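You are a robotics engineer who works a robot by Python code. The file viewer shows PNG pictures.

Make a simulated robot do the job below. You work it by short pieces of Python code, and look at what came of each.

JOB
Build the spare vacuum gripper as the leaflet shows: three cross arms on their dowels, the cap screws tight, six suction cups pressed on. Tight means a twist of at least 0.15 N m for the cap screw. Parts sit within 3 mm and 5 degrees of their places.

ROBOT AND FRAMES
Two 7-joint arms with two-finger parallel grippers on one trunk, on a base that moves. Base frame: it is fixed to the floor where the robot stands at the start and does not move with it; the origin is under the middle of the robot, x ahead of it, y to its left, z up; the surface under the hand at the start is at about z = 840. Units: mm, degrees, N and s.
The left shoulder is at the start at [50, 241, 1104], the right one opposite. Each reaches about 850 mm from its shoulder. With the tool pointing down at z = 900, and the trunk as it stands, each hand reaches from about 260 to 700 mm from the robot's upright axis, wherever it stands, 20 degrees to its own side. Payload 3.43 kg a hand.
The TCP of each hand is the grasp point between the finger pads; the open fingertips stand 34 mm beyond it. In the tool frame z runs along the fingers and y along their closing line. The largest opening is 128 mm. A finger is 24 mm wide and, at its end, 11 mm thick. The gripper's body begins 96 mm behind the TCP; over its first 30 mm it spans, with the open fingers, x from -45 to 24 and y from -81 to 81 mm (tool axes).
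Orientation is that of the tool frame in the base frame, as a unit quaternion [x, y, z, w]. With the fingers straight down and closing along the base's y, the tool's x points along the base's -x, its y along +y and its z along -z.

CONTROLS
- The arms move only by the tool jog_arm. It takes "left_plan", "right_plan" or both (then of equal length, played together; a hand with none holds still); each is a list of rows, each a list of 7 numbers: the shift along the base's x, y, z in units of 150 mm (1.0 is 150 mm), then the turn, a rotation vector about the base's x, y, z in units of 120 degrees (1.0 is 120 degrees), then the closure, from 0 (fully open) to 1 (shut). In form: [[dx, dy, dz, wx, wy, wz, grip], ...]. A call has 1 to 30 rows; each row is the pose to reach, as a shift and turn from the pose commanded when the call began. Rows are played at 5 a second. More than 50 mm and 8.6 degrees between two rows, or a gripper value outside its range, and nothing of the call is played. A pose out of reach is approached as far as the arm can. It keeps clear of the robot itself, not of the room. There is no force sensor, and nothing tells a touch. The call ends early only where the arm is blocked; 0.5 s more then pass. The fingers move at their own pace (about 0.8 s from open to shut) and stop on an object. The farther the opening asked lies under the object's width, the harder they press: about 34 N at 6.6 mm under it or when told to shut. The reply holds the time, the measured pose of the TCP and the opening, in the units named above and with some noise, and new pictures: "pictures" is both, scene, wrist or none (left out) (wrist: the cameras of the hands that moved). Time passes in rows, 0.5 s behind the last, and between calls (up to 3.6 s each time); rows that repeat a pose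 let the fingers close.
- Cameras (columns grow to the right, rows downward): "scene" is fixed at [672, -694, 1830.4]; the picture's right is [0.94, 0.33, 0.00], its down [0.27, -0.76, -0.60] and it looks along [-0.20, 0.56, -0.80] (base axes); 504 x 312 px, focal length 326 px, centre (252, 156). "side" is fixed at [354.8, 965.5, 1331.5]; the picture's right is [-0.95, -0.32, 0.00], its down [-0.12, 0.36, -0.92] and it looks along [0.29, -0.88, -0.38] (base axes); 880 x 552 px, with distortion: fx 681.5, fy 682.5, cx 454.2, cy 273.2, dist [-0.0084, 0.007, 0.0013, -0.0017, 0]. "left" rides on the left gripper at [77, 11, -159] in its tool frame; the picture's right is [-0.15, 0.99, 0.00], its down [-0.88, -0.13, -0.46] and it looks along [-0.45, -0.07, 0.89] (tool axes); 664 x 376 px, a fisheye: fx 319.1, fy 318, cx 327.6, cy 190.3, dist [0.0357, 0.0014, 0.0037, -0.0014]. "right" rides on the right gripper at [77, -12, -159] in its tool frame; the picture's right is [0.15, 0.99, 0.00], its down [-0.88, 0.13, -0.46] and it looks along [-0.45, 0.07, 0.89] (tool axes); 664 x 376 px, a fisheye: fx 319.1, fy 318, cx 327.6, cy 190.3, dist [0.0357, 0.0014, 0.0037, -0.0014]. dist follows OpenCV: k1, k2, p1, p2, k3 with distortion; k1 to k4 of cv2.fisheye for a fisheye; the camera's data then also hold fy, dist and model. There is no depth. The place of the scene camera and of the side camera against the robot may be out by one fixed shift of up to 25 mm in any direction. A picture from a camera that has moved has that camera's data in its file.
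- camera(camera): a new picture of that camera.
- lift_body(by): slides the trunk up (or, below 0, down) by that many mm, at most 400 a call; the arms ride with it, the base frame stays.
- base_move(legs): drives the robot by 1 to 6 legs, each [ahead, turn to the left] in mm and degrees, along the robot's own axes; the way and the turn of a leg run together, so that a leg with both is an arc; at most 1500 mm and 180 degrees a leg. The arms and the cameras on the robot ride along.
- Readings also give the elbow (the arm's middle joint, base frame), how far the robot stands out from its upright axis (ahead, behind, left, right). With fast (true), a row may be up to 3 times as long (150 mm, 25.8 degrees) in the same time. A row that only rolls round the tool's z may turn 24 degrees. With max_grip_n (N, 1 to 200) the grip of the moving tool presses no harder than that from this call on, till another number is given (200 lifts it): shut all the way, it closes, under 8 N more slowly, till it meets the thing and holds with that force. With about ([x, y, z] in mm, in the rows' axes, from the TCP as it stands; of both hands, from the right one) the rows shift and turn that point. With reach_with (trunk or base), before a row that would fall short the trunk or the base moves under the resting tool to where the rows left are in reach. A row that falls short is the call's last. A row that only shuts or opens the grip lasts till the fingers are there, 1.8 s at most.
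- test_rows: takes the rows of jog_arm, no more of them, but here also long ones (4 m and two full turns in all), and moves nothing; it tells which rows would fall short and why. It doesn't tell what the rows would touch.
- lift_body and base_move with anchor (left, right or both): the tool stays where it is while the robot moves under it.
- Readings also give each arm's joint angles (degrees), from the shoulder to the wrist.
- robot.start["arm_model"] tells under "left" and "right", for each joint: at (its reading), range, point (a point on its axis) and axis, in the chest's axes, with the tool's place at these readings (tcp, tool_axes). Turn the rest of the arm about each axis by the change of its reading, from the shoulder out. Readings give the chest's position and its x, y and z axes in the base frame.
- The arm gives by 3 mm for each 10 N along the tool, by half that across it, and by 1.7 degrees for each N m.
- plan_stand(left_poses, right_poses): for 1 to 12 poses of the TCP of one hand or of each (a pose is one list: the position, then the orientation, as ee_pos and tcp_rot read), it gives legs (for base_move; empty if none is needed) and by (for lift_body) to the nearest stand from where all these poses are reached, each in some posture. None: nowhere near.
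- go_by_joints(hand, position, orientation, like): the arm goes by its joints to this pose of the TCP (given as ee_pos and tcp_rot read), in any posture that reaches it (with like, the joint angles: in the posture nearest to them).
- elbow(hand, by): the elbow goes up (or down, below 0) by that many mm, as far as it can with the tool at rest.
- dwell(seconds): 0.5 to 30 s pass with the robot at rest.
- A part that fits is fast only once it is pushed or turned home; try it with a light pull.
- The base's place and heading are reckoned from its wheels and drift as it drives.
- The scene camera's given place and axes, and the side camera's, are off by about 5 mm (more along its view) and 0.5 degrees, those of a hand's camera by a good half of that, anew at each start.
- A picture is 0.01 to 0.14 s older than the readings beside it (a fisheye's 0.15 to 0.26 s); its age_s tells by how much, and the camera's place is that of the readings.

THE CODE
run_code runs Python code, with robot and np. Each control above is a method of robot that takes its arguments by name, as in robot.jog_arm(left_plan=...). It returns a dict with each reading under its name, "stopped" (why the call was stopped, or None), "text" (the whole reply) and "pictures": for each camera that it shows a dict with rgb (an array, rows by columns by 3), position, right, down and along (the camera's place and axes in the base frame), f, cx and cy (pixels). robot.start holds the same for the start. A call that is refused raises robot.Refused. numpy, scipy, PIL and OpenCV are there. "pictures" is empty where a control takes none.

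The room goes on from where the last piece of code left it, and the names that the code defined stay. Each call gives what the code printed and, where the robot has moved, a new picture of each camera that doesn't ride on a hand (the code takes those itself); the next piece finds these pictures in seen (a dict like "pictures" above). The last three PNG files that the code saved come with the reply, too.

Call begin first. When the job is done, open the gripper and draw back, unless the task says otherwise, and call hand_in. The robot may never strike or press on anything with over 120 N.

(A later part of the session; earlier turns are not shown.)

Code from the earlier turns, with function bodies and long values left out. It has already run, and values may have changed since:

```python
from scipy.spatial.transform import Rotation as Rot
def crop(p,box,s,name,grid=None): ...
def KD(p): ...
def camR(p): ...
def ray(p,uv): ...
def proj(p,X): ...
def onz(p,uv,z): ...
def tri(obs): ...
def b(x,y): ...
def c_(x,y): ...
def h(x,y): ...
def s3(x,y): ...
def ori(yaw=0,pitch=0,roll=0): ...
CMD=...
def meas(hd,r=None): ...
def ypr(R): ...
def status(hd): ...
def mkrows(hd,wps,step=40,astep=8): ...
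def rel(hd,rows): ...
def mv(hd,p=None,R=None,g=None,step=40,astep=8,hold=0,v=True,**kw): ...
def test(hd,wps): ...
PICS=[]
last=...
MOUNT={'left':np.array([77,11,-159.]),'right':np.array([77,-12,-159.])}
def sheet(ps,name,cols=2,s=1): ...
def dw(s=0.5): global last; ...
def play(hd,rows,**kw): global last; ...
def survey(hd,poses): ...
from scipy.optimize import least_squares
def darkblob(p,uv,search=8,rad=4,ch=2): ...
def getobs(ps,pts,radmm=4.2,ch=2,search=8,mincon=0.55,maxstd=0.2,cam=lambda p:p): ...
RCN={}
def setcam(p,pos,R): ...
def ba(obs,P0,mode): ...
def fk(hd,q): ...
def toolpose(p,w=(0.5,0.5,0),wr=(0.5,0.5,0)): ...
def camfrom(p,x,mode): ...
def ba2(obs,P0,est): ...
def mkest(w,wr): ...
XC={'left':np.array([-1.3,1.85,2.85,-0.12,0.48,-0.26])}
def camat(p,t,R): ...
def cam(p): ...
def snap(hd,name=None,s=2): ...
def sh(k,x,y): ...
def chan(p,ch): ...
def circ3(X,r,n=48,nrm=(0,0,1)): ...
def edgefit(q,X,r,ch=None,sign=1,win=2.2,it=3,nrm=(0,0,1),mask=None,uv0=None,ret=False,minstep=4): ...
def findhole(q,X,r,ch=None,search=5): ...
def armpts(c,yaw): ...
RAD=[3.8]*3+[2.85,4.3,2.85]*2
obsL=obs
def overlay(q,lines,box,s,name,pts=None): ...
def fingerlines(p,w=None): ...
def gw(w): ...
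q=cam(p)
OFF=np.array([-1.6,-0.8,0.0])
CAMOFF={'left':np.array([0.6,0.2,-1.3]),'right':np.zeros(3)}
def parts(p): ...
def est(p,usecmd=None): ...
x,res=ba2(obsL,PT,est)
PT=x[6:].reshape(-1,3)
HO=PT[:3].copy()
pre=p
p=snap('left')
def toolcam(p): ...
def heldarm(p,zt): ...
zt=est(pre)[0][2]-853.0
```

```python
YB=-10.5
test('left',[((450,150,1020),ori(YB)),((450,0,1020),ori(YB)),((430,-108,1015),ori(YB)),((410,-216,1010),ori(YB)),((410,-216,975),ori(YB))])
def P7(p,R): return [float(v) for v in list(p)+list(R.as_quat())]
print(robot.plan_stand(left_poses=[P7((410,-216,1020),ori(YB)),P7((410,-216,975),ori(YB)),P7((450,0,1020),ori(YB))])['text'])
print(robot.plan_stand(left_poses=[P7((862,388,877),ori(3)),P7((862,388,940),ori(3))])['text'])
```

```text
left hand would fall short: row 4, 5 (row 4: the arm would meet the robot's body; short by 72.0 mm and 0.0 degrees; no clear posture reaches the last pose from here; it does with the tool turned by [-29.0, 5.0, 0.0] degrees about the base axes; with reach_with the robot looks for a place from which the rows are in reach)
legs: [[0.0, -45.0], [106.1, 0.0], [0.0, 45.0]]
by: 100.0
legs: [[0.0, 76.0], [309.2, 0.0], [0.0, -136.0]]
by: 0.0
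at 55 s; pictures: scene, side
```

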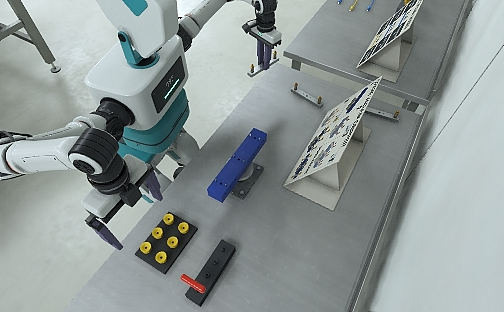

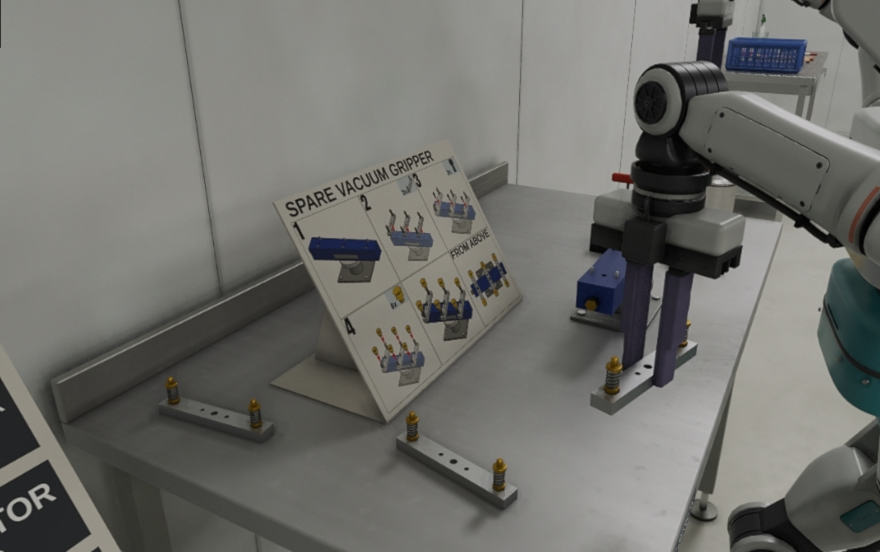

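```python
mv('left',(450,150,1020),ori(YB),v=False)
mv('left',(430,-107.7,1020),ori(YB),v=False)
mv('left',(429.6,-107.7,999),ori(YB),step=10,hold=1);dw(0.6)
def refine(p,obs,sig=(0.8,0.8,0.8,0.15,0.15,0.25),spx=0.15,base=None):
    """obs: list of (X,uv). returns the refined tool pose"""
    t,R=base or est(p); sig=np.array(sig)
    def pose(x): return t+x[:3],Rot.from_rotvec(x[3:],degrees=True)*R
    def f(x):
        q=camat(p,*pose(x)); return np.concatenate([((proj(q,X)[0]-uv)/spx) for X,uv in obs]+[x/sig])
    s=least_squares(f,np.zeros(6)); print('  refine',s.x,'res px',f(s.x)[:-6]*spx)
    return pose(s.x)
def beamobs(p,ks,search=5):
    q=cam(p); o=[]
    for k in ks:
        e=findhole(q,HO[k],3.8,2,search)
        if e: o.append((HO[k],e[0]))
        else: print('  beam hole',k,'not found')
    return o
p=snap('left'); t,R=refine(p,beamobs(p,[0,2])); H=heldarm(p,zt); print(H); print(t+R.apply(H),armpts(HO[1],YB),ypr(R))
def dowels(c): 
    a=armpts(c,YB); return [np.array([a[0],a[0]+[0,0,10]]),np.array([a[2],a[2]+[0,0,10]])]
overlay(camat(p,t,R),sum([dowels(c) for c in HO],[]),(140,20,520,300),3.5,'a.png',HO)
```

```text
left t 59.9 pos [ 429.6 -108.4 1000.5] ypr [-10.33   0.01  -0.11] err [ 0.  -0.7  1.5] [-0.11  0.01  0.17] w 23.4 q [114.4, -8.7, -97.2, 66.3, -63.6, 90.1, -116.9] stop None
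  refine [ 0.24  0.03  0.04 -0.   -0.01  0.04] res px [-0.    0.    0.    0.01]
[[ 18.72  -0.    23.95]
 [ -0.31   0.06  23.95]
 [-19.42   0.2   23.95]]
[[ 411.46 -104.94  976.14]
 [ 430.19 -108.31  976.17]
 [ 449.01 -111.6   976.2 ]] [[ 411.16 -104.28  944.77]
 [ 429.84 -107.74  944.77]
 [ 448.53 -111.2   944.77]] [-10.37   0.09  -0.11]
at 60 s; pictures: scene, side, a.png
```

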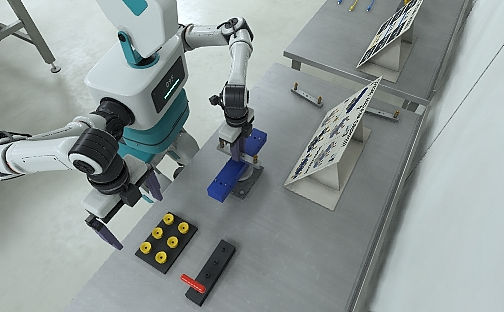

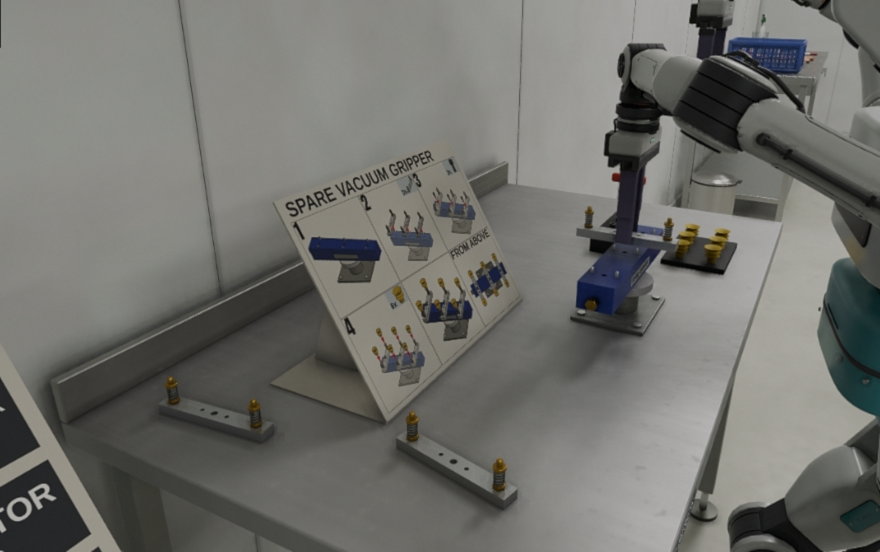

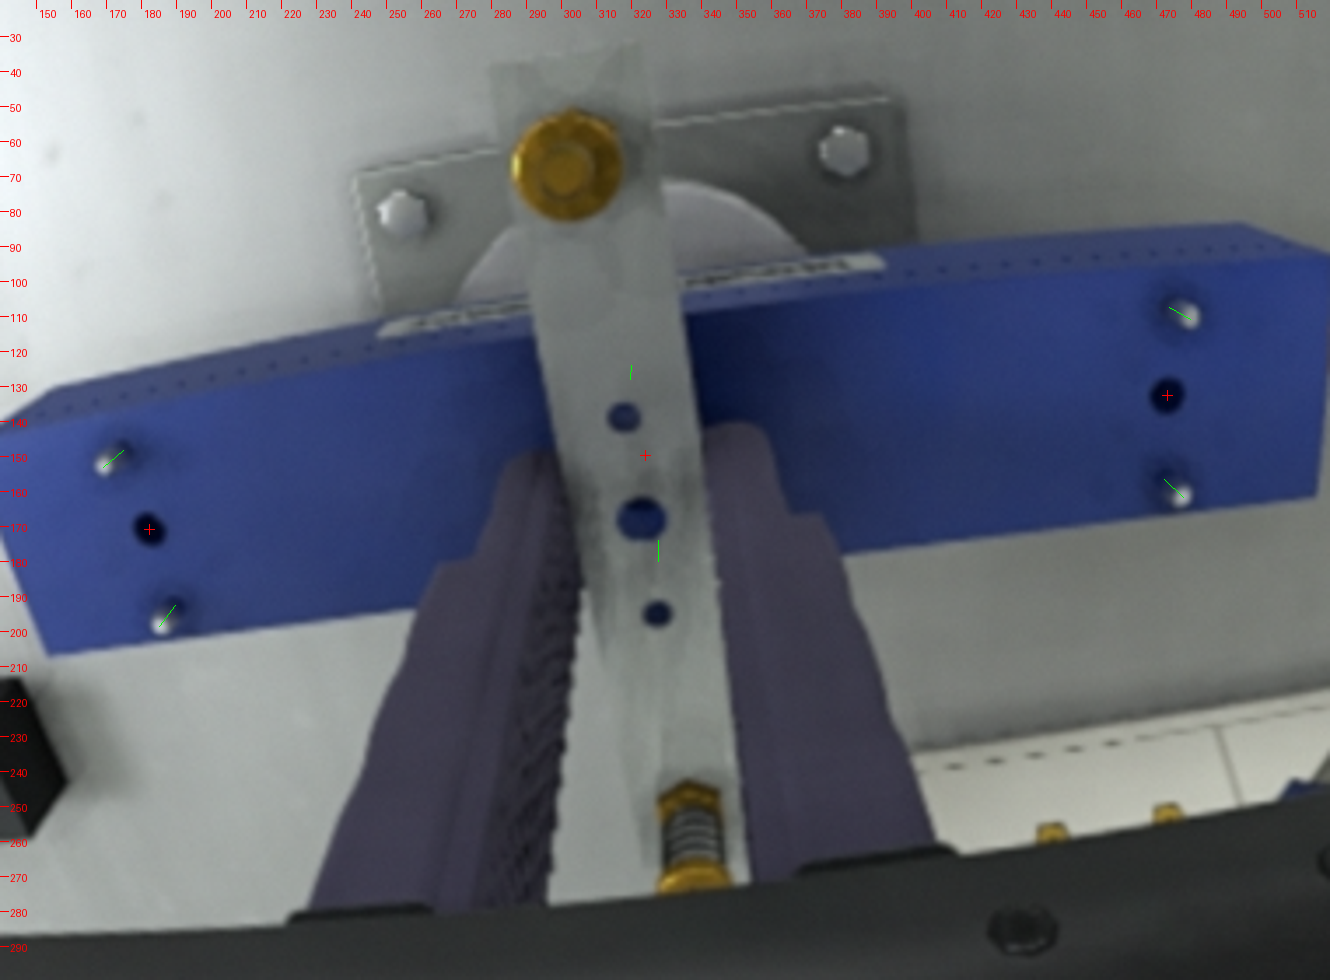

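```python
def armerr(k,ks,zt,H=None,contact=False):
    p=snap('left'); p['contact']=contact
    t,R=refine(p,beamobs(p,ks))
    Hn=heldarm(p,zt)
    if H is None: H=Hn
    W=t+R.apply(H); d=W[2]-W[0]; yaw=np.degrees(np.arctan2(d[1],d[0])); bot=t+R.apply(H.mean(0)+[0,0,12])
    e=bot-HO[k]; print('  held',Hn[:,:2].ravel(),'err',e,'yaw err %.2f'%(yaw-YB),'tool ypr',ypr(R))
    return p,camat(p,t,R),e,yaw-YB
def nudge(hd,d,dyaw=0,step=4,hold=1,**kw):
    mv(hd,CMD[hd][0]+np.array(d,float),Rot.from_euler('z',dyaw,degrees=True)*CMD[hd][1],step=step,hold=hold,v=False,**kw); dw(0.5)
nudge('left',[-0.37,0.55,-6],-0.4)
p,q,e,ey=armerr(1,[0,2],zt,H); status('left')
```

```text
refine [ 0.59 -0.2   0.49 -0.01 -0.02  0.  ] res px [ 0.01  0.01 -0.01  0.01]
  held [ 18.72   0.    -0.33   0.1  -19.46   0.18] err [ 0.61  0.33 13.03] yaw err -0.03 tool ypr [-10.83  -0.    -0.07]
left t 61.7 pos [ 429.2 -107.9  993. ] ypr [-10.9  -0.    0. ] err [-0.03 -0.75  0.  ] [0. 0. 0.] w 23.4 q [113.8, -8.4, -97.5, 67.0, -64.0, 89.5, -117.1] stop None
at 62 s; pictures: scene, side
```

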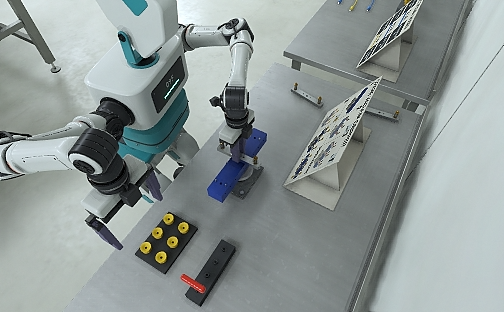

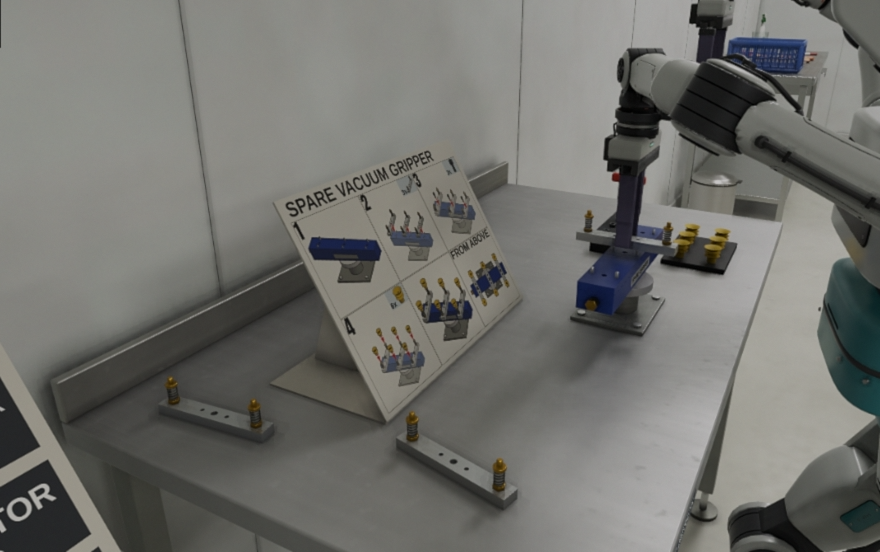

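```python
nudge('left',[-0.5,-0.25,-1.5])
p,q,e,ey=armerr(1,[0,2],zt,H)
nudge('left',[-e[0]*.6,-e[1]*.6,-4],step=2)
p,q,e,ey=armerr(1,[0,2],zt,H);status('left')
overlay(q,sum([dowels(c) for c in HO],[]),(240,40,400,280),4,'a.png',HO)
```

```text
refine [ 0.41 -0.33  0.16 -0.02 -0.01  0.02] res px [-0.    0.   -0.    0.01]
  held [ 18.7   -0.    -0.35   0.06 -19.41   0.19] err [-0.34 -0.09 11.3 ] yaw err -0.09 tool ypr [-10.89  -0.01  -0.1 ]
  refine [ 0.25 -0.38  0.3  -0.02 -0.    0.  ] res px [-0.    0.   -0.01  0.01]
  held [ 18.74  -0.04  -0.36   0.07 -19.36   0.18] err [-0.1  -0.15  7.2 ] yaw err -0.05 tool ypr [-10.85   0.04  -0.04]
left t 64.1 pos [ 429.  -107.2  987.5] ypr [-11.02  -0.     0.  ] err [0.07 0.14 0.  ] [ 0.    0.   -0.12] w 23.4 q [113.4, -8.4, -97.8, 67.6, -64.4, 88.9, -116.7] stop None
at 64 s; pictures: scene, side, a.png
```

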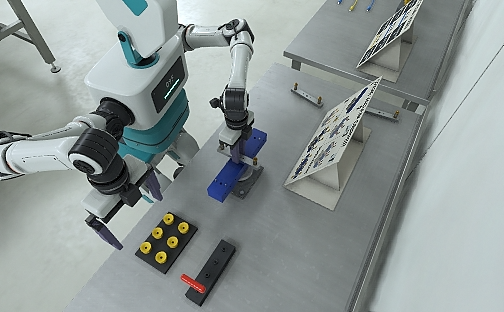

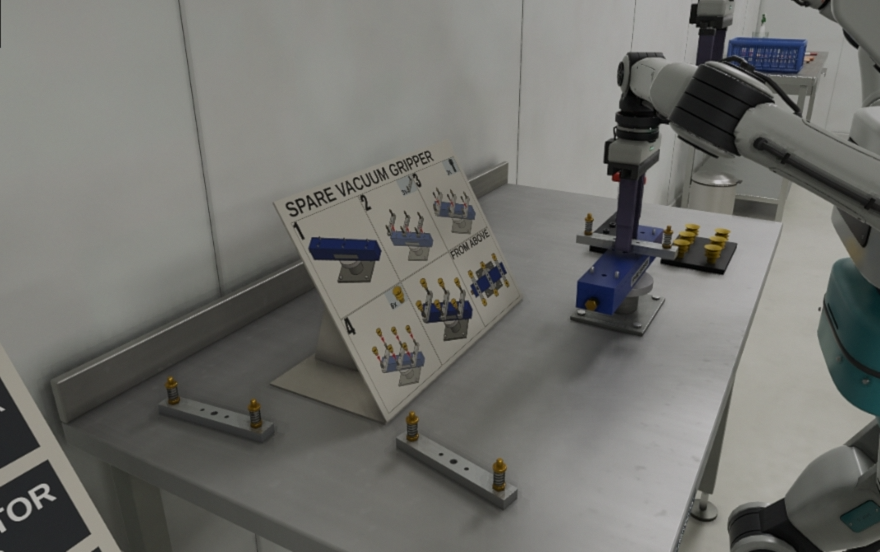

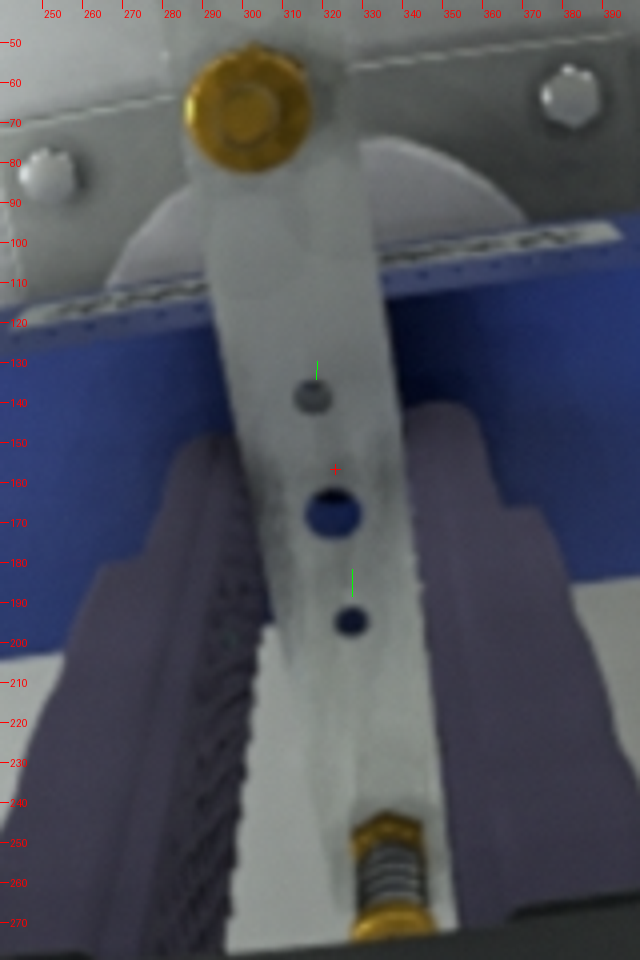

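```python
nudge('left',[0,0,-4],step=2)
p,q,e,ey=armerr(1,[0,2],zt,H,True);status('left')
nudge('left',[0,0,-3.5],step=2)
p,q,e,ey=armerr(1,[0,2],zt,H,True);status('left')
nudge('left',[0,0,-3],step=1.5)
p,q,e,ey=armerr(1,[0,2],zt,H,True);status('left')
overlay(q,sum([dowels(c) for c in HO],[]),(240,40,400,280),4,'a.png',HO)
```

```text
refine [ 0.12 -0.05 -0.42  0.01 -0.01 -0.08] res px [-0.01  0.01  0.01 -0.01]
  held [ 18.68  -0.04  -0.33   0.05 -19.37   0.18] err [-0.07  0.09  4.05] yaw err -0.02 tool ypr [-10.82   0.27  -0.15]
left t 65.3 pos [ 429.7 -106.7  985. ] ypr [-10.67   0.24  -0.09] err [0.77 0.64 1.5 ] [-0.14 -0.22  0.23] w 23.4 q [113.2, -8.1, -97.9, 68.3, -64.7, 88.3, -116.3] stop None
  refine [-0.05 -0.58  0.3  -0.03  0.   -0.04] res px [-0.    0.   -0.01  0.  ]
  held [ 18.65  -0.04  -0.35   0.05 -19.38   0.16] err [-0.03  0.33  1.4 ] yaw err -0.01 tool ypr [-10.81   0.2   -0.19]
left t 66.5 pos [ 430.  -106.1  982. ] ypr [-10.67   0.25  -0.21] err [1.07 1.24 2.  ] [-0.25 -0.21  0.23] w 23.4 q [112.9, -8.0, -98.1, 68.5, -64.9, 88.1, -116.3] stop None
  refine [ 0.03 -0.1   0.52 -0.01  0.    0.01] res px [ 0.01  0.   -0.01  0.01]
  held [ 18.65  -0.06  -0.34   0.08 -19.44   0.19] err [-0.02  0.33  1.41] yaw err -0.01 tool ypr [-10.81   0.1   -0.02]
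left t 67.7 pos [ 430.  -106.2  982. ] ypr [-10.91   0.11   0.01] err [1.07 1.14 5.  ] [-0.01 -0.11 -0.01] w 23.4 q [112.8, -8.3, -98.1, 68.1, -64.9, 88.3, -116.4] stop None
at 68 s; pictures: scene, side, a.png
```

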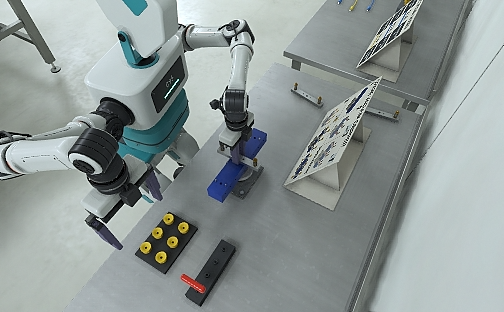

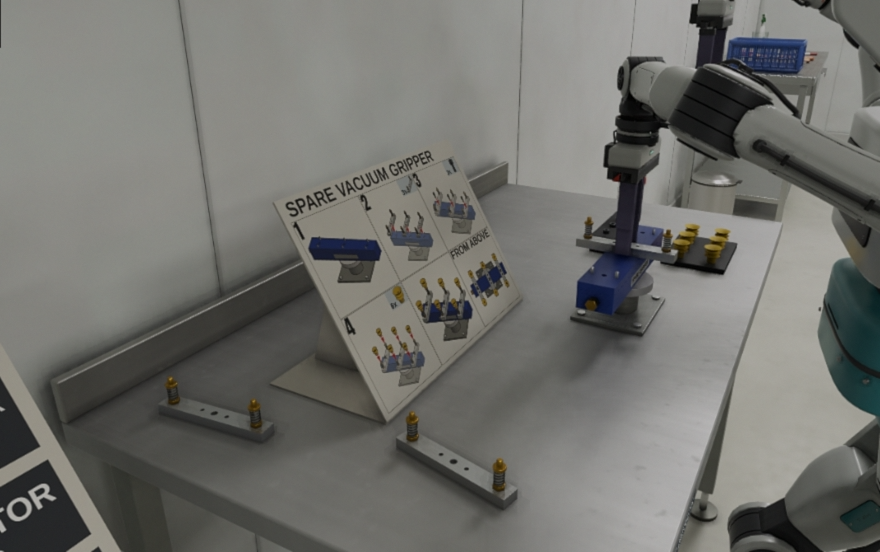

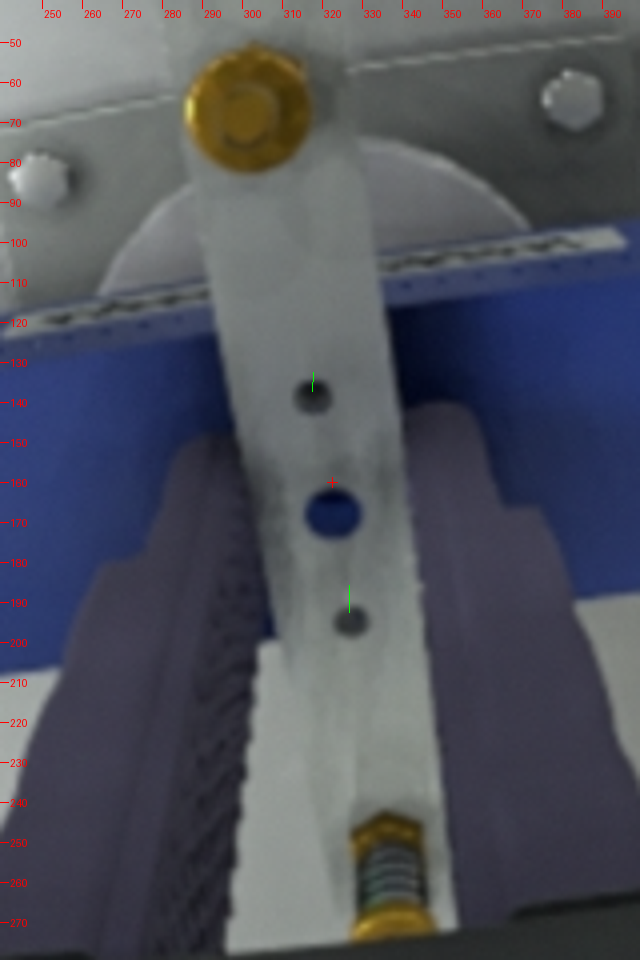

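```python
nudge('left',[0,0,-4],step=1.5)
p,q,e,ey=armerr(1,[0,2],zt,H,True);status('left')
nudge('left',[0,0,8],step=3)
p,q,e,ey=armerr(1,[0,2],zt,H,True);status('left')
ps_=snap('side'); crop(ps_,(565,200,695,300),10,'a.png',10)
```

```text
refine [-0.59 -0.13  0.35 -0.01  0.01 -0.08] res px [ 0.01 -0.   -0.02 -0.01]
  held [ 18.67  -0.07  -0.4    0.03 -19.46   0.1 ] err [-0.04  0.33  1.31] yaw err 0.10 tool ypr [-10.7    0.22  -0.17]
left t 69.1 pos [ 429.9 -106.1  981.9] ypr [-10.67   0.24  -0.09] err [0.97 1.24 8.9 ] [-0.14 -0.22  0.23] w 23.4 q [112.8, -8.1, -98.1, 68.3, -65.0, 88.1, -116.2] stop None
  refine [ 0.1   0.29  0.36  0.02 -0.01 -0.07] res px [ 0.01  0.01 -0.01 -0.  ]
  held [ 18.66  -0.08  -0.4    0.01 -19.48   0.1 ] err [-0.02  0.34  1.34] yaw err -0.05 tool ypr [-10.85   0.2   -0.06]
left t 70.5 pos [ 430.  -106.2  981.9] ypr [-10.67   0.23   0.02] err [1.07 1.14 0.9 ] [-0.02 -0.23  0.23] w 23.4 q [112.8, -8.2, -98.0, 68.3, -65.0, 88.2, -116.3] stop None
at 71 s; pictures: scene, side, a.png
```

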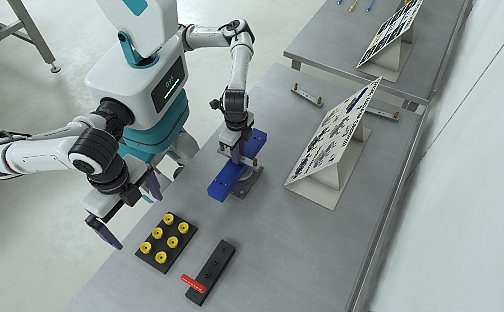

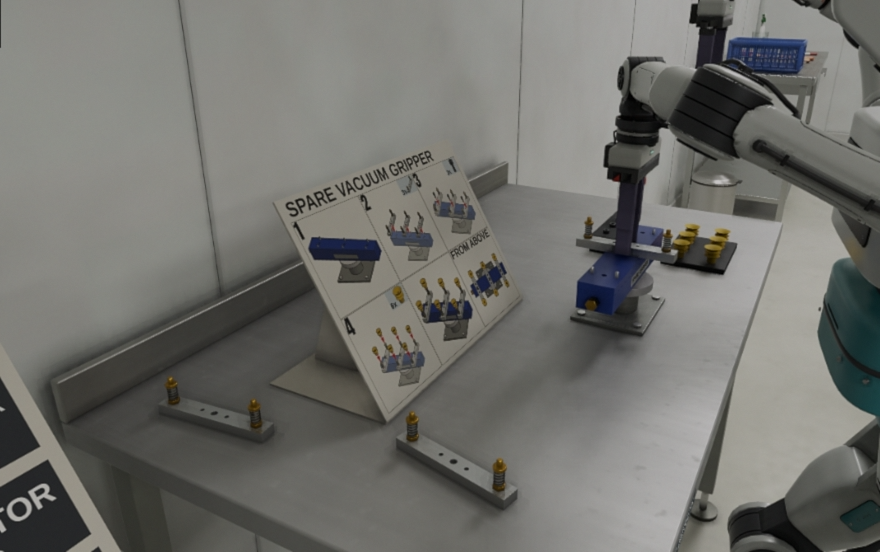

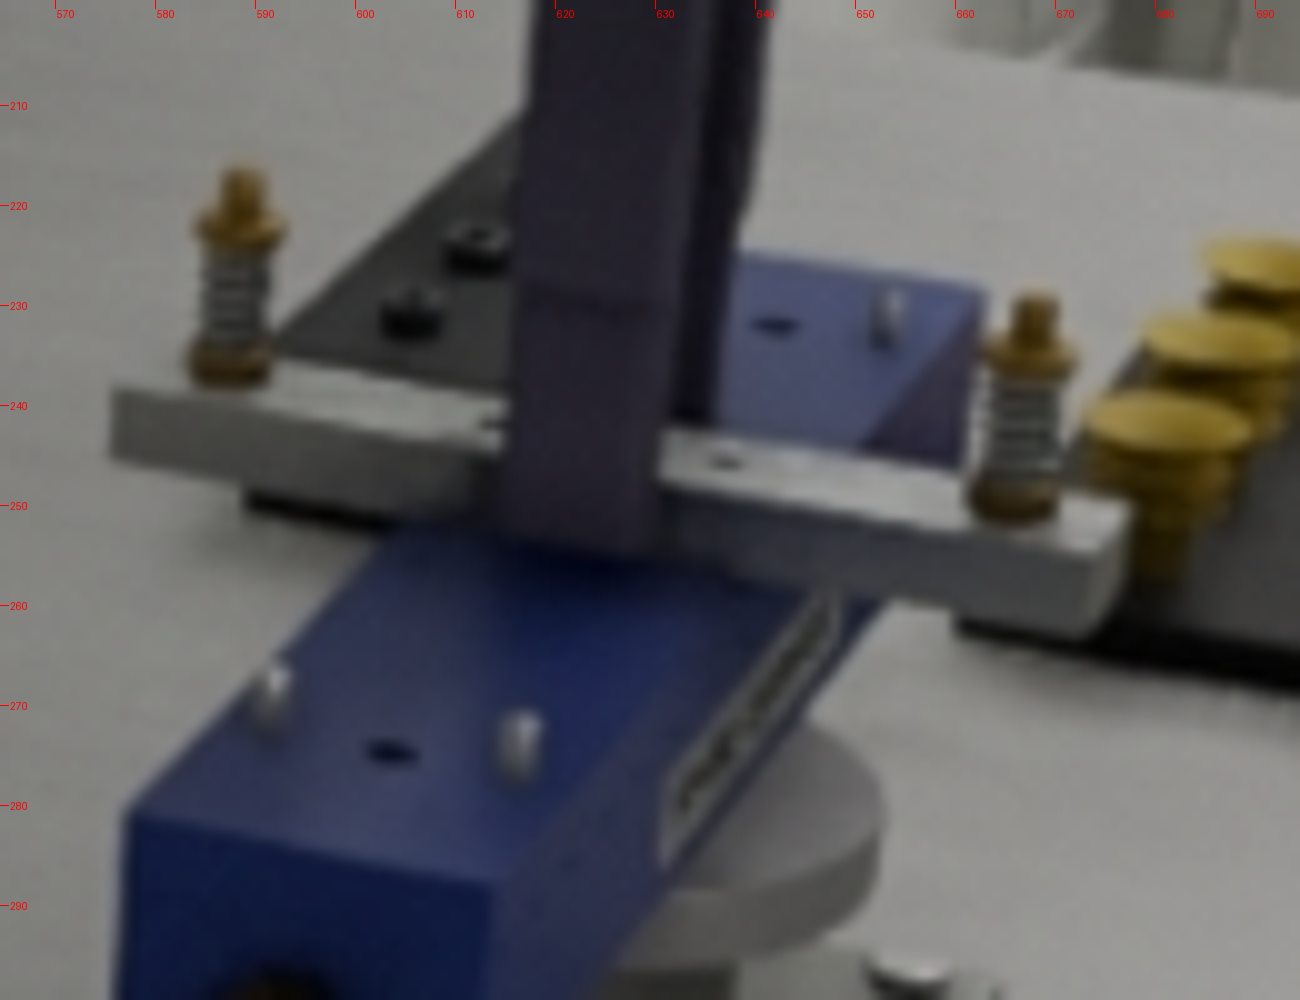

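```python
mv('left',g=gw(50),hold=3)
mv('left',CMD['left'][0]+[0,0,60],step=20,hold=1);dw(0.5)
p=snap('left');t,R=refine(p,beamobs(p,[0,2]));q=camat(p,t,R)
for X,r in zip(armpts(HO[1]+[0,0,12],YB),(2.7,4.2,2.7)):
    e=findhole(q,X,r); print(onz(q,e[0],X[2])-X if e else None)
overlay(q,[],(240,20,400,260),4,'a.png',armpts(HO[1]+[0,0,12],YB))
test('left',[((450,150,1040),ori(YB)),((520,330,1000),ori(YB)),((563,371.6,940),ori(-23.6)),((563,371.6,877),ori(-23.6))])
```

```text
left t 71.9 pos [ 428.5 -107.1  981.7] ypr [-10.67   0.23   0.02] err [-0.43  0.24  0.7 ] [-0.02 -0.23  0.23] w 50.5 q [112.8, -8.2, -98.1, 68.4, -65.1, 88.1, -116.2] stop None
left t 73.0 pos [ 429.1 -106.6 1041.5] ypr [-10.78   0.23   0.02] err [0.17 0.74 0.5 ] [-0.02 -0.23  0.12] w 50.5 q [118.1, -9.3, -95.0, 62.4, -61.2, 94.5, -119.2] stop None
  refine [ 0.04 -0.1   0.59 -0.01 -0.   -0.04] res px [ 0.02  0.   -0.02  0.01]
[[-0.01  0.22  0.  ]]
[[0.22 0.1  0.  ]]
[[0.39 0.06 0.  ]]
left hand would fall short: row 3, 4 (row 3: joint 7 at its end (1 is at the shoulder); short by 40.0 mm and 6.0 degrees; another posture of the arm reaches the last pose; with reach_with the robot looks for a place from which the rows are in reach)
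at 74 s; pictures: scene, side, a.png
```

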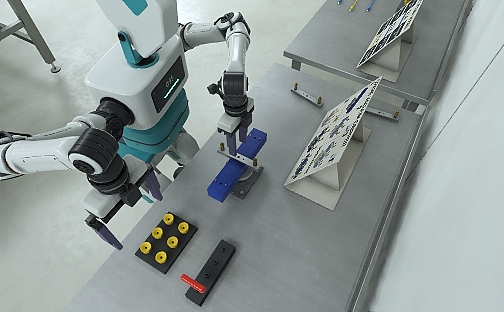

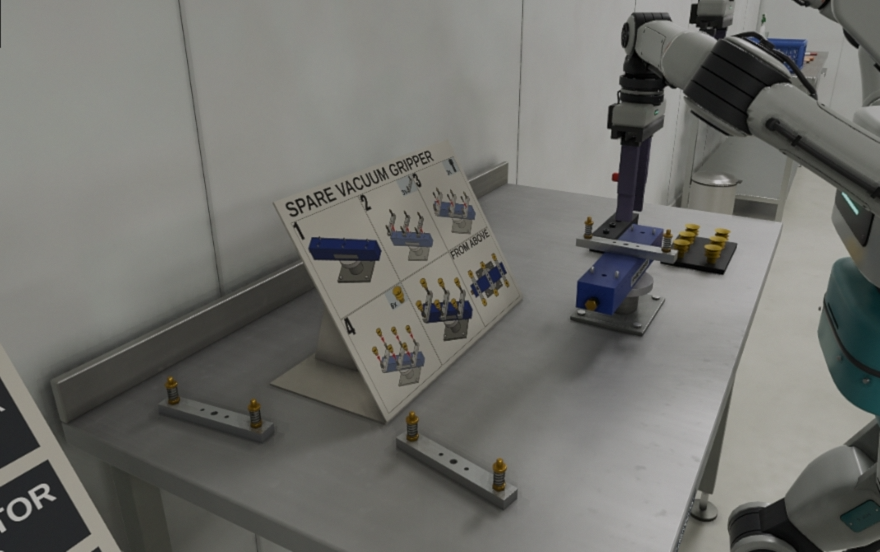

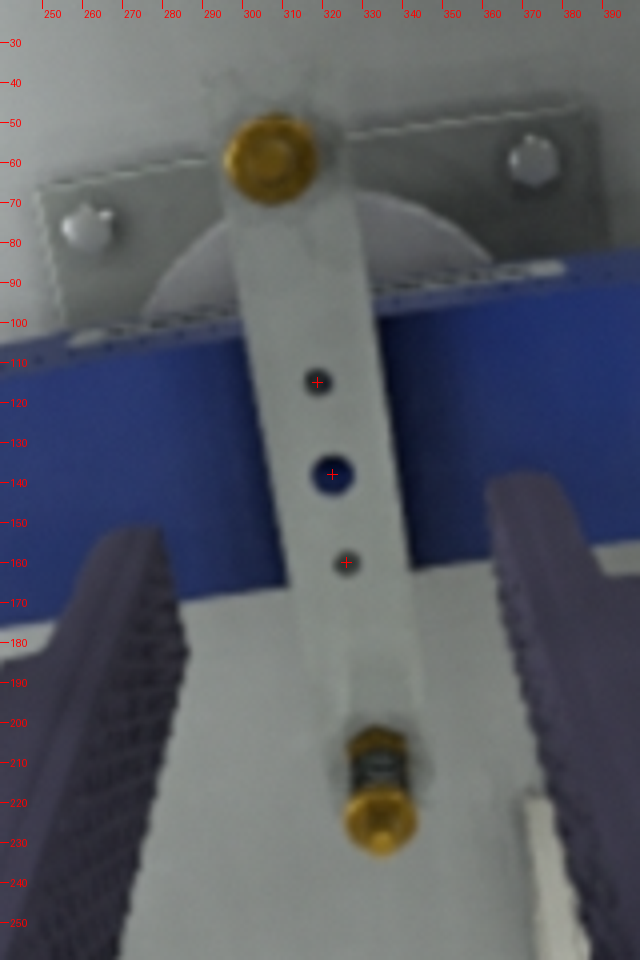

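```python
mv('left',(440,0,1050),ori(YB),v=False)
mv('left',(450,200,1040),ori(40),v=False)
test('left',[((500,330,1000),ori(110)),((563,371.6,940),ori(156.4)),((563,371.6,877),ori(156.4)),((520,330,1020),ori(160)),((450,0,1020),ori(169.5)),((450,0,975),ori(169.5))])
```

```text
every row is in reach
at 77 s; pictures: scene, side
```

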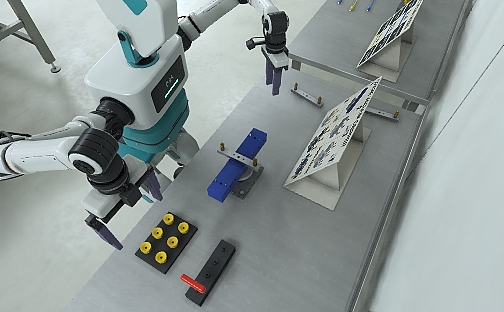

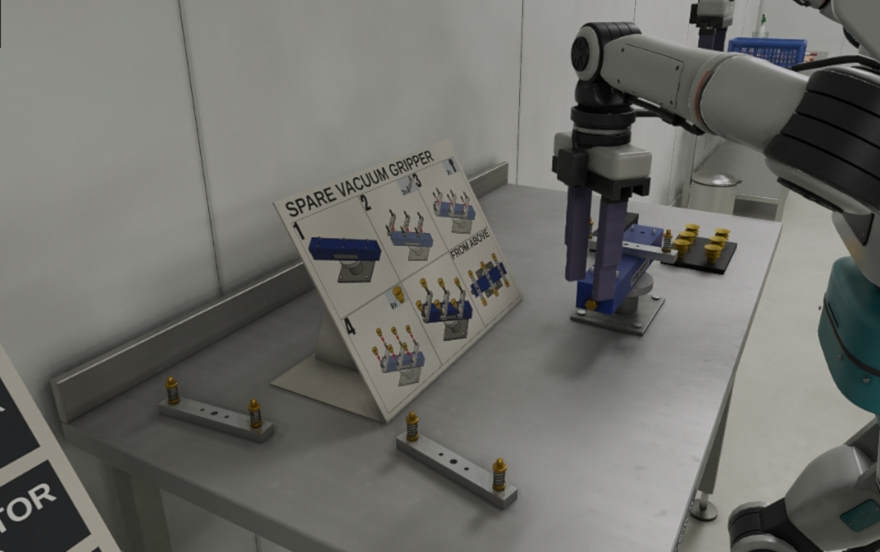

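```python
mv('left',(500,330,1000),ori(110),v=False)
mv('left',(563,371.6,935),ori(156.4),g=gw(45),hold=1);dw(0.6)
def lookarm(c,yaw,z=852.3,search=7,hd='left'):
    p=snap(hd);q=cam(p);out=[]
    for X,r in zip(armpts(np.array([c[0],c[1],z]),yaw),(2.7,4.2,2.7)):
        e=findhole(q,X,r,None,search); out.append(onz(q,e[0],z)[0] if e else [np.nan]*3)
    out=np.array(out); d=out[2]-out[0]; yw=np.degrees(np.arctan2(d[1],d[0])); print('  arm centre',out.mean(0),'yaw %.2f pitch %.2f'%(yw,np.linalg.norm(d)))
    return p,out.mean(0),yw
p,c,yw=lookarm((562.8,371.6),156.4)
overlay(cam(p),fingerlines(p),(220,20,420,300),3.5,'a.png',PT[3:6])
```

```text
left t 80.7 pos [562.1 371.8 935.3] ypr [156.46   0.11   0.02] err [-0.9  0.2  0.3] [0.02 0.11 0.06] w 45.2 q [115.4, 42.5, -124.0, 65.9, -66.5, 83.7, -7.1] stop None
  arm centre [562.91 371.68 852.3 ] yaw 156.81 pitch 38.12
at 81 s; pictures: scene, side, a.png
```

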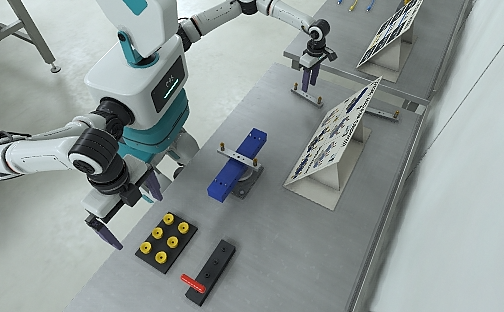

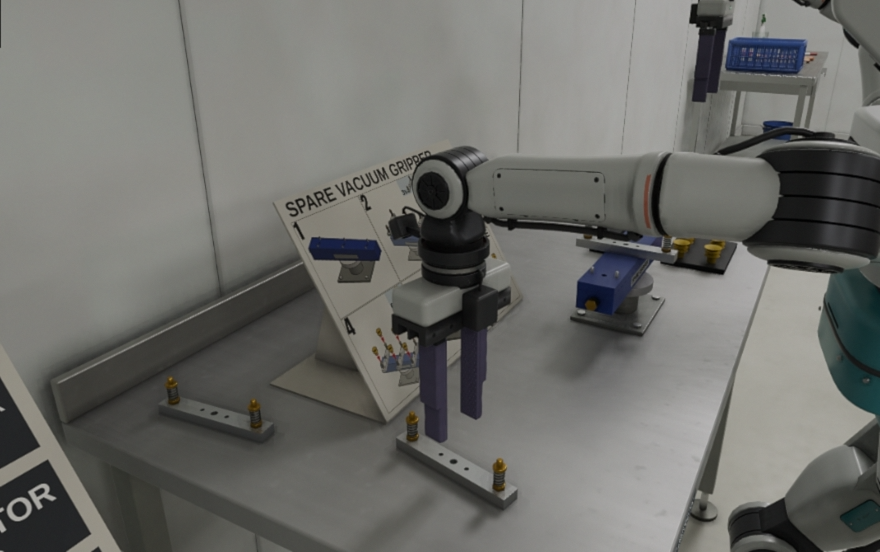

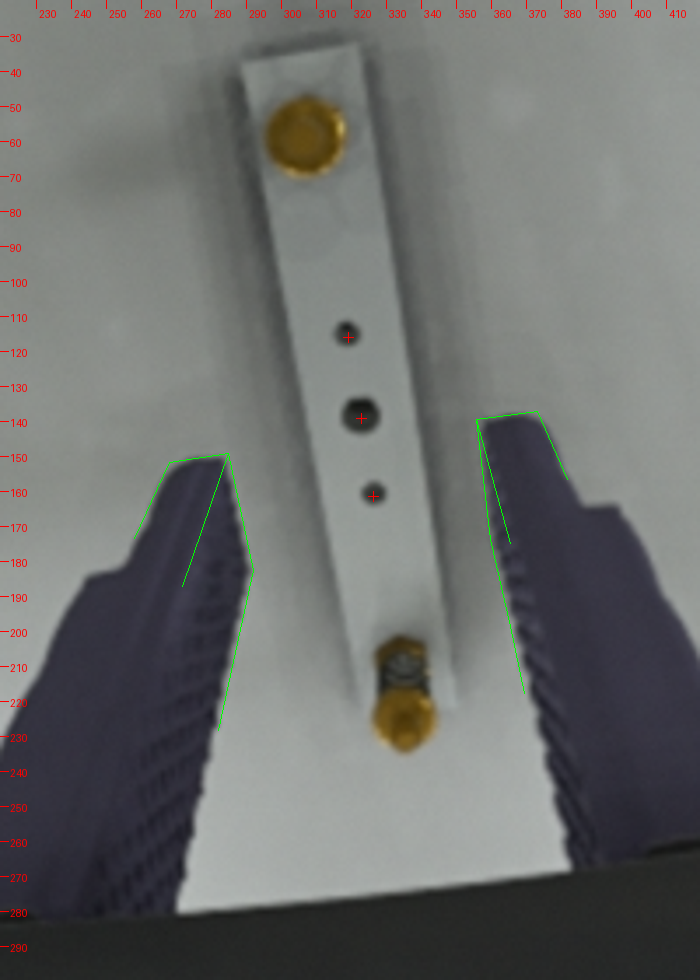

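```python
mv('left',(563,371.7,877),ori(156.7),step=15,hold=1);dw(0.5)
pre,c,yw=lookarm((562.9,371.6),156.6)
assert np.linalg.norm(c[:2]-[562.9,371.6])<2
zt=est(pre)[0][2]-852.0; print(zt,heldarm(pre,zt))
mv('left',g=1.0,hold=3); dw(0.5)
p=snap('left'); H=heldarm(p,zt); print(H)
mv('left',CMD['left'][0]+[0,0,15],step=8,v=False)
mv('left',(530,350,1020),step=30,v=False)
mv('left',(450,0.4,1025),ori(169.5),step=35,hold=1);dw(0.5)
p=snap('left'); print(heldarm(p,zt))
overlay(cam(p),[],(140,20,600,300),3,'a.png',HO)
```

```text
left t 82.6 pos [563.7 369.6 877.1] ypr [156.93   0.22   0.05] err [ 0.7 -2.1  0.1] [0.05 0.22 0.23] w 45.2 q [108.9, 43.5, -122.7, 67.3, -69.6, 78.2, -5.4] stop None
  arm centre [562.3  372.35 852.3 ] yaw 157.07 pitch 38.25
24.766817987250988 [[ 17.83  -1.13  24.77]
 [ -1.3   -1.04  24.77]
 [-20.43  -1.01  24.77]]
left t 84.7 pos [563.7 370.1 876.7] ypr [156.93   0.22   0.05] err [ 0.7 -1.6 -0.3] [0.05 0.22 0.23] w 23.3 q [108.9, 43.5, -122.7, 67.3, -69.6, 78.2, -5.4] stop None
[[ 17.86  -0.01  24.77]
 [ -1.29  -0.02  24.77]
 [-20.44   0.07  24.77]]
left t 90.3 pos [ 450.5   -0.  1026.2] ypr [169.33   0.23   0.02] err [ 0.5 -0.4  1.2] [ 0.02  0.23 -0.17] w 23.3 q [125.9, 7.5, -110.0, 79.8, -52.2, 84.4, 53.3] stop None
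no hole 0
[[ 17.98  -0.02  24.77]
 [   nan    nan    nan]
 [-20.41   0.01  24.77]]
at 91 s; pictures: scene, side, a.png
```

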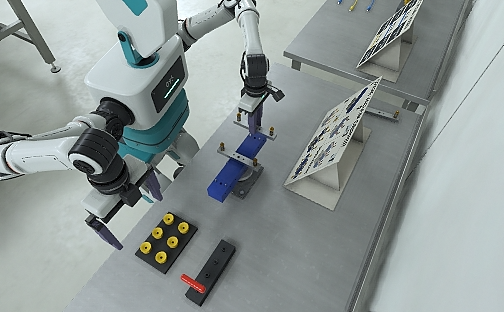

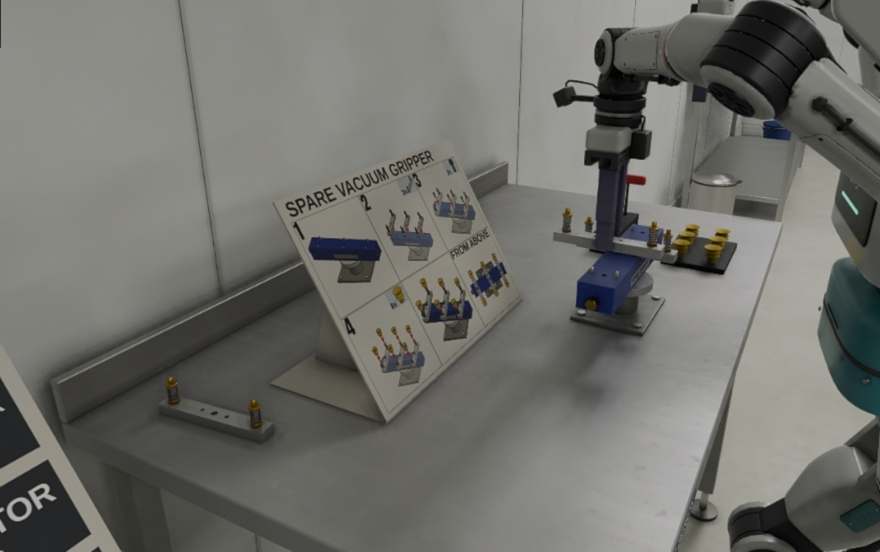

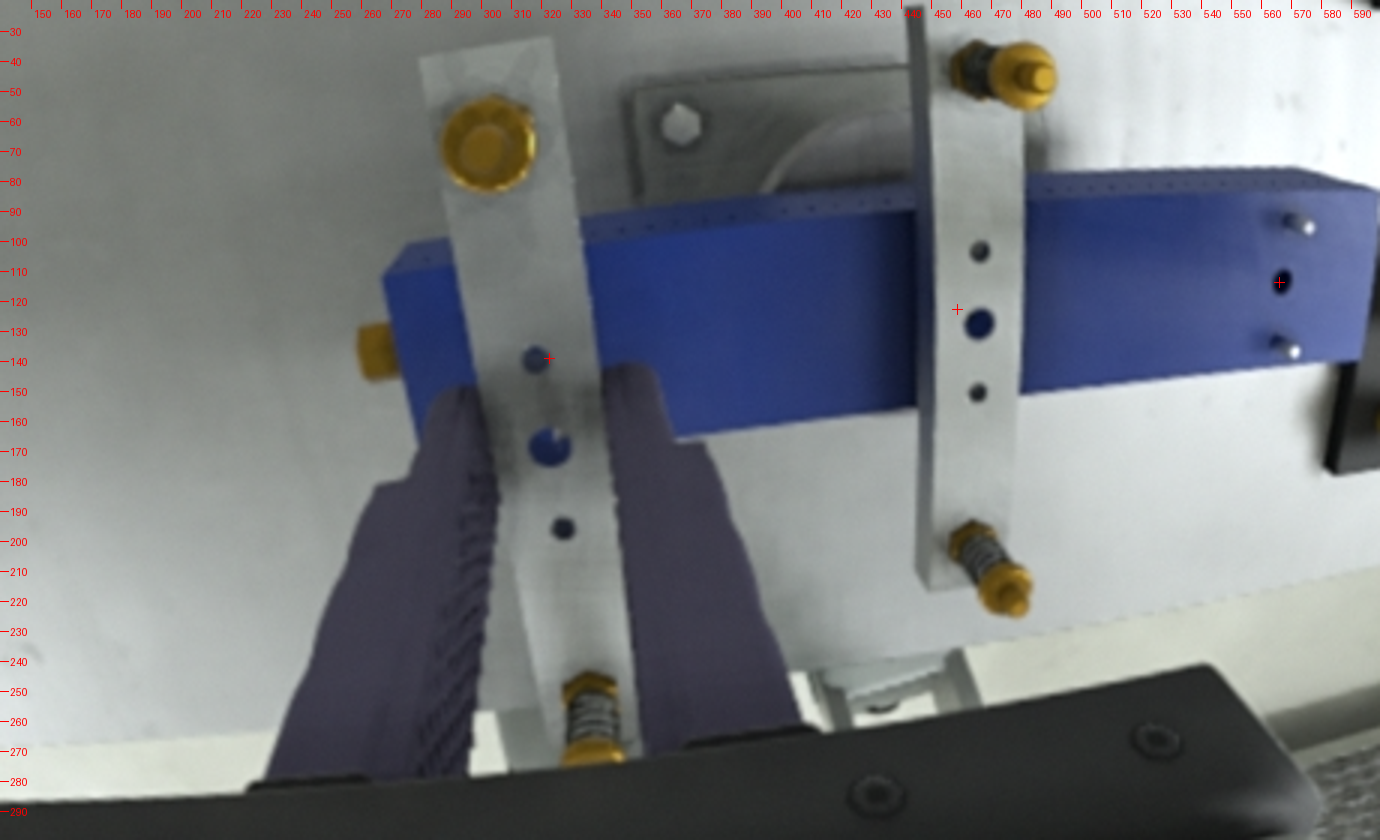

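```python
mv('left',(458,42,1000),ori(169.5),step=20,hold=1);dw(0.6)
p=snap('left');t,R=refine(p,beamobs(p,[0,2]));q=camat(p,t,R)
AM=[]
for X,r in zip(armpts(HO[1]+[0,0,12.4],YB),(2.7,4.2,2.7)):
    e=findhole(q,X,r); AM.append(onz(q,e[0],X[2])[0]); print(AM[-1]-X)
REFS=[(HO[0],3.8,2),(HO[2],3.8,2)]+[(X,r,None) for X,r in zip(AM,(2.7,4.2,2.7))]
def refobs(p,refs,search=5):
    q=cam(p);o=[]
    for X,r,ch in refs:
        e=findhole(q,X,r,ch,search)
        if e: o.append((X,e[0]))
        else: print('  ref not found',X)
    return o
def armerr(k,refs,zt,H=None,contact=False):
    p=snap('left'); p['contact']=contact
    t,R=refine(p,refobs(p,refs))
    Hn=heldarm(p,zt)
    if H is None: H=Hn
    W=t+R.apply(H); d=W[2]-W[0]; yaw=np.degrees(np.arctan2(d[1],d[0])); bot=t+R.apply(H.mean(0)+[0,0,12])
    e=bot-HO[k]; ey=(yaw-YB+90)%180-90; print('  held',Hn[:,:2].ravel(),'err',e,'yaw err %.2f'%ey,'tool ypr',ypr(R))
    return p,camat(p,t,R),e,ey
mv('left',(451,0.2,996),ori(169.5),step=15,hold=1);dw(0.6)
p,q,e,ey=armerr(0,REFS[1:],zt,H)
nudge('left',[-e[0],-e[1],-(e[2]-12.5)],-ey)
p,q,e,ey=armerr(0,REFS[1:],zt,H)
```

```text
left t 91.9 pos [ 455.7   41.9 1000.2] ypr [169.33   0.12  -0.1 ] err [-2.3 -0.1  0.2] [ 0.12  0.1  -0.17] w 23.3 q [124.4, 14.2, -112.4, 86.2, -55.5, 81.6, 51.9] stop None
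  refine [-0.05  0.47 -0.11  0.04 -0.    0.03] res px [-0.01  0.01 -0.   -0.  ]
[-1.36 -0.77  0.  ]
[-1.09 -0.72  0.  ]
[-0.91 -0.73  0.  ]
left t 93.7 pos [451.    0.  996.7] ypr [169.33   0.23   0.02] err [ 0.  -0.2  0.7] [ 0.02  0.23 -0.17] w 23.3 q [123.2, 7.7, -110.9, 82.1, -54.7, 81.3, 54.7] stop None
  refine [-0.15 -0.19 -0.21  0.18  0.03 -0.01] res px [-0.1  -0.    0.08  0.12  0.   -0.01 -0.01 -0.09]
  held [ 17.96   0.    -1.28   0.01 -20.41  -0.01] err [-0.15 -0.39 14.54] yaw err -0.08 tool ypr [169.29   0.25  -0.17]
  refine [-0.15 -0.24 -0.22  0.16  0.04 -0.05] res px [-0.09  0.02  0.15  0.11 -0.08 -0.02  0.   -0.09]
  held [ 17.95  -0.02  -1.26  -0.01 -20.41   0.  ] err [-0.3   0.67 11.96] yaw err -0.09 tool ypr [169.29   0.25  -0.18]
at 95 s; pictures: scene, side
```

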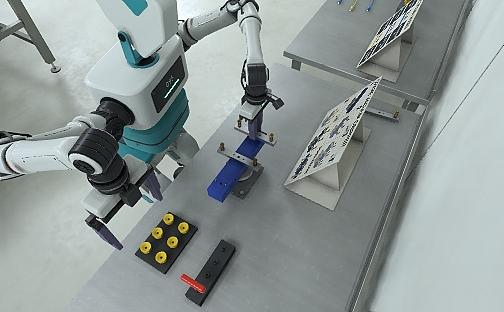

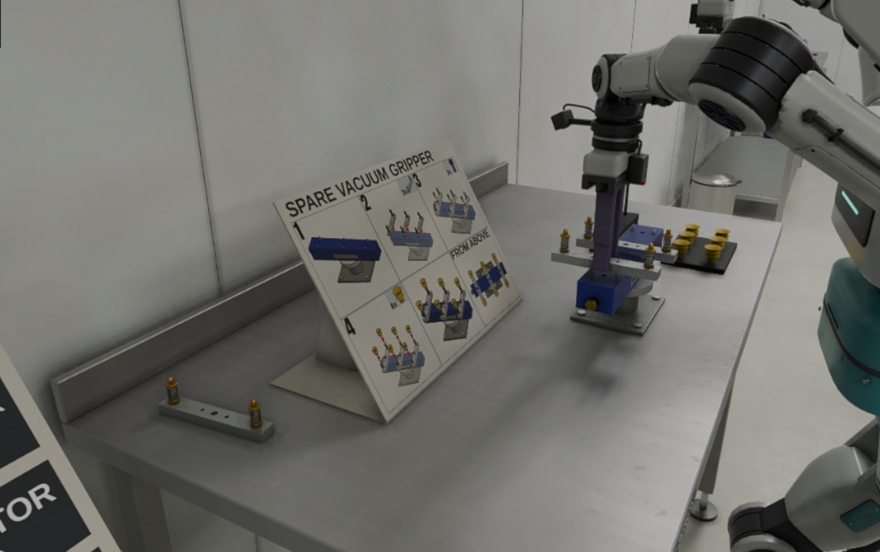

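```python
def seat(k,refs,zt,H,e):
    nudge('left',[-e[0]*.6,-e[1]*.6,-0.3])
    p,q,e,ey=armerr(k,refs,zt,H)
    if np.hypot(e[0],e[1])>0.6:
        nudge('left',[-e[0]*.6,-e[1]*.6,0]); p,q,e,ey=armerr(k,refs,zt,H)
    nudge('left',[-e[0]*.5,-e[1]*.5,-4],step=2); z0=e[2]
    p,q,e,ey=armerr(k,refs,zt,H,True);status('left')
    if z0-e[2]<2.5: print('not going in'); return p,q,e
    nudge('left',[0,0,-(e[2]-1.0)],step=2)
    p,q,e,ey=armerr(k,refs,zt,H,True);status('left')
    nudge('left',[0,0,-5],step=2)
    p,q,e,ey=armerr(k,refs,zt,H,True);status('left')
    return p,q,e
p,q,e=seat(0,REFS[1:],zt,H,e)
overlay(q,[],(220,20,560,300),3.5,'a.png',HO)
```

```text
refine [-0.26 -0.17 -0.21  0.14  0.05 -0.04] res px [-0.08  0.02  0.18  0.1  -0.1  -0.04 -0.01 -0.07]
  held [ 17.97   0.01  -1.27  -0.01 -20.4   -0.  ] err [-0.38  0.63 11.88] yaw err -0.07 tool ypr [169.3    0.26  -0.17]
  refine [ 0.22 -0.25 -0.28  0.13  0.01 -0.07] res px [-0.07  0.02  0.07  0.09 -0.04 -0.03  0.02 -0.08]
  held [ 17.94  -0.03  -1.28  -0.   -20.42   0.01] err [ 0.39 -0.21 11.95] yaw err -0.13 tool ypr [169.25   0.21  -0.2 ]
  refine [-0.21 -0.15 -0.44  0.12  0.06  0.04] res px [-0.06  0.03  0.19  0.03 -0.07 -0.01 -0.08 -0.03]
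  held [ 17.96  -0.02  -1.26  -0.01 -20.41   0.03] err [-0.6  -0.42  7.81] yaw err -0.09 tool ypr [169.28   0.35  -0.15]
left t 98.9 pos [451.3  -0.  990. ] ypr [169.33   0.24  -0.09] err [-0.06  0.08  0.34] [ 0.13  0.22 -0.25] w 23.3 q [122.7, 7.7, -111.2, 82.6, -55.1, 80.6, 54.9] stop None
  refine [ 0.13 -0.18 -0.52  0.1   0.01 -0.01] res px [-0.04  0.02  0.08  0.02 -0.03 -0.03 -0.02 -0.01]
  held [ 17.86  -0.03  -1.29   0.   -20.37   0.  ] err [-0.48 -0.52  1.52] yaw err -0.10 tool ypr [169.28   0.27  -0.15]
left t 100.6 pos [451.2  -0.3 984.4] ypr [169.33   0.23   0.02] err [-0.16 -0.22  1.55] [ 0.02  0.23 -0.25] w 23.3 q [122.2, 7.7, -111.6, 83.2, -55.6, 79.8, 55.3] stop None
  refine [-0.35 -0.13 -0.12  0.12  0.02 -0.05] res px [-0.06 -0.    0.06  0.09 -0.01 -0.05  0.   -0.02]
  held [ 17.84  -0.04  -1.29   0.   -20.39  -0.  ] err [-0.45 -0.21 -0.08] yaw err -0.04 tool ypr [169.34   0.22  -0.21]
left t 102.0 pos [450.4  -0.1 982.3] ypr [169.45   0.12  -0.1 ] err [-0.96 -0.02  4.45] [ 0.12  0.1  -0.14] w 23.3 q [122.0, 7.7, -111.7, 83.2, -55.8, 79.6, 55.4] stop None
at 102 s; pictures: scene, side, a.png
```

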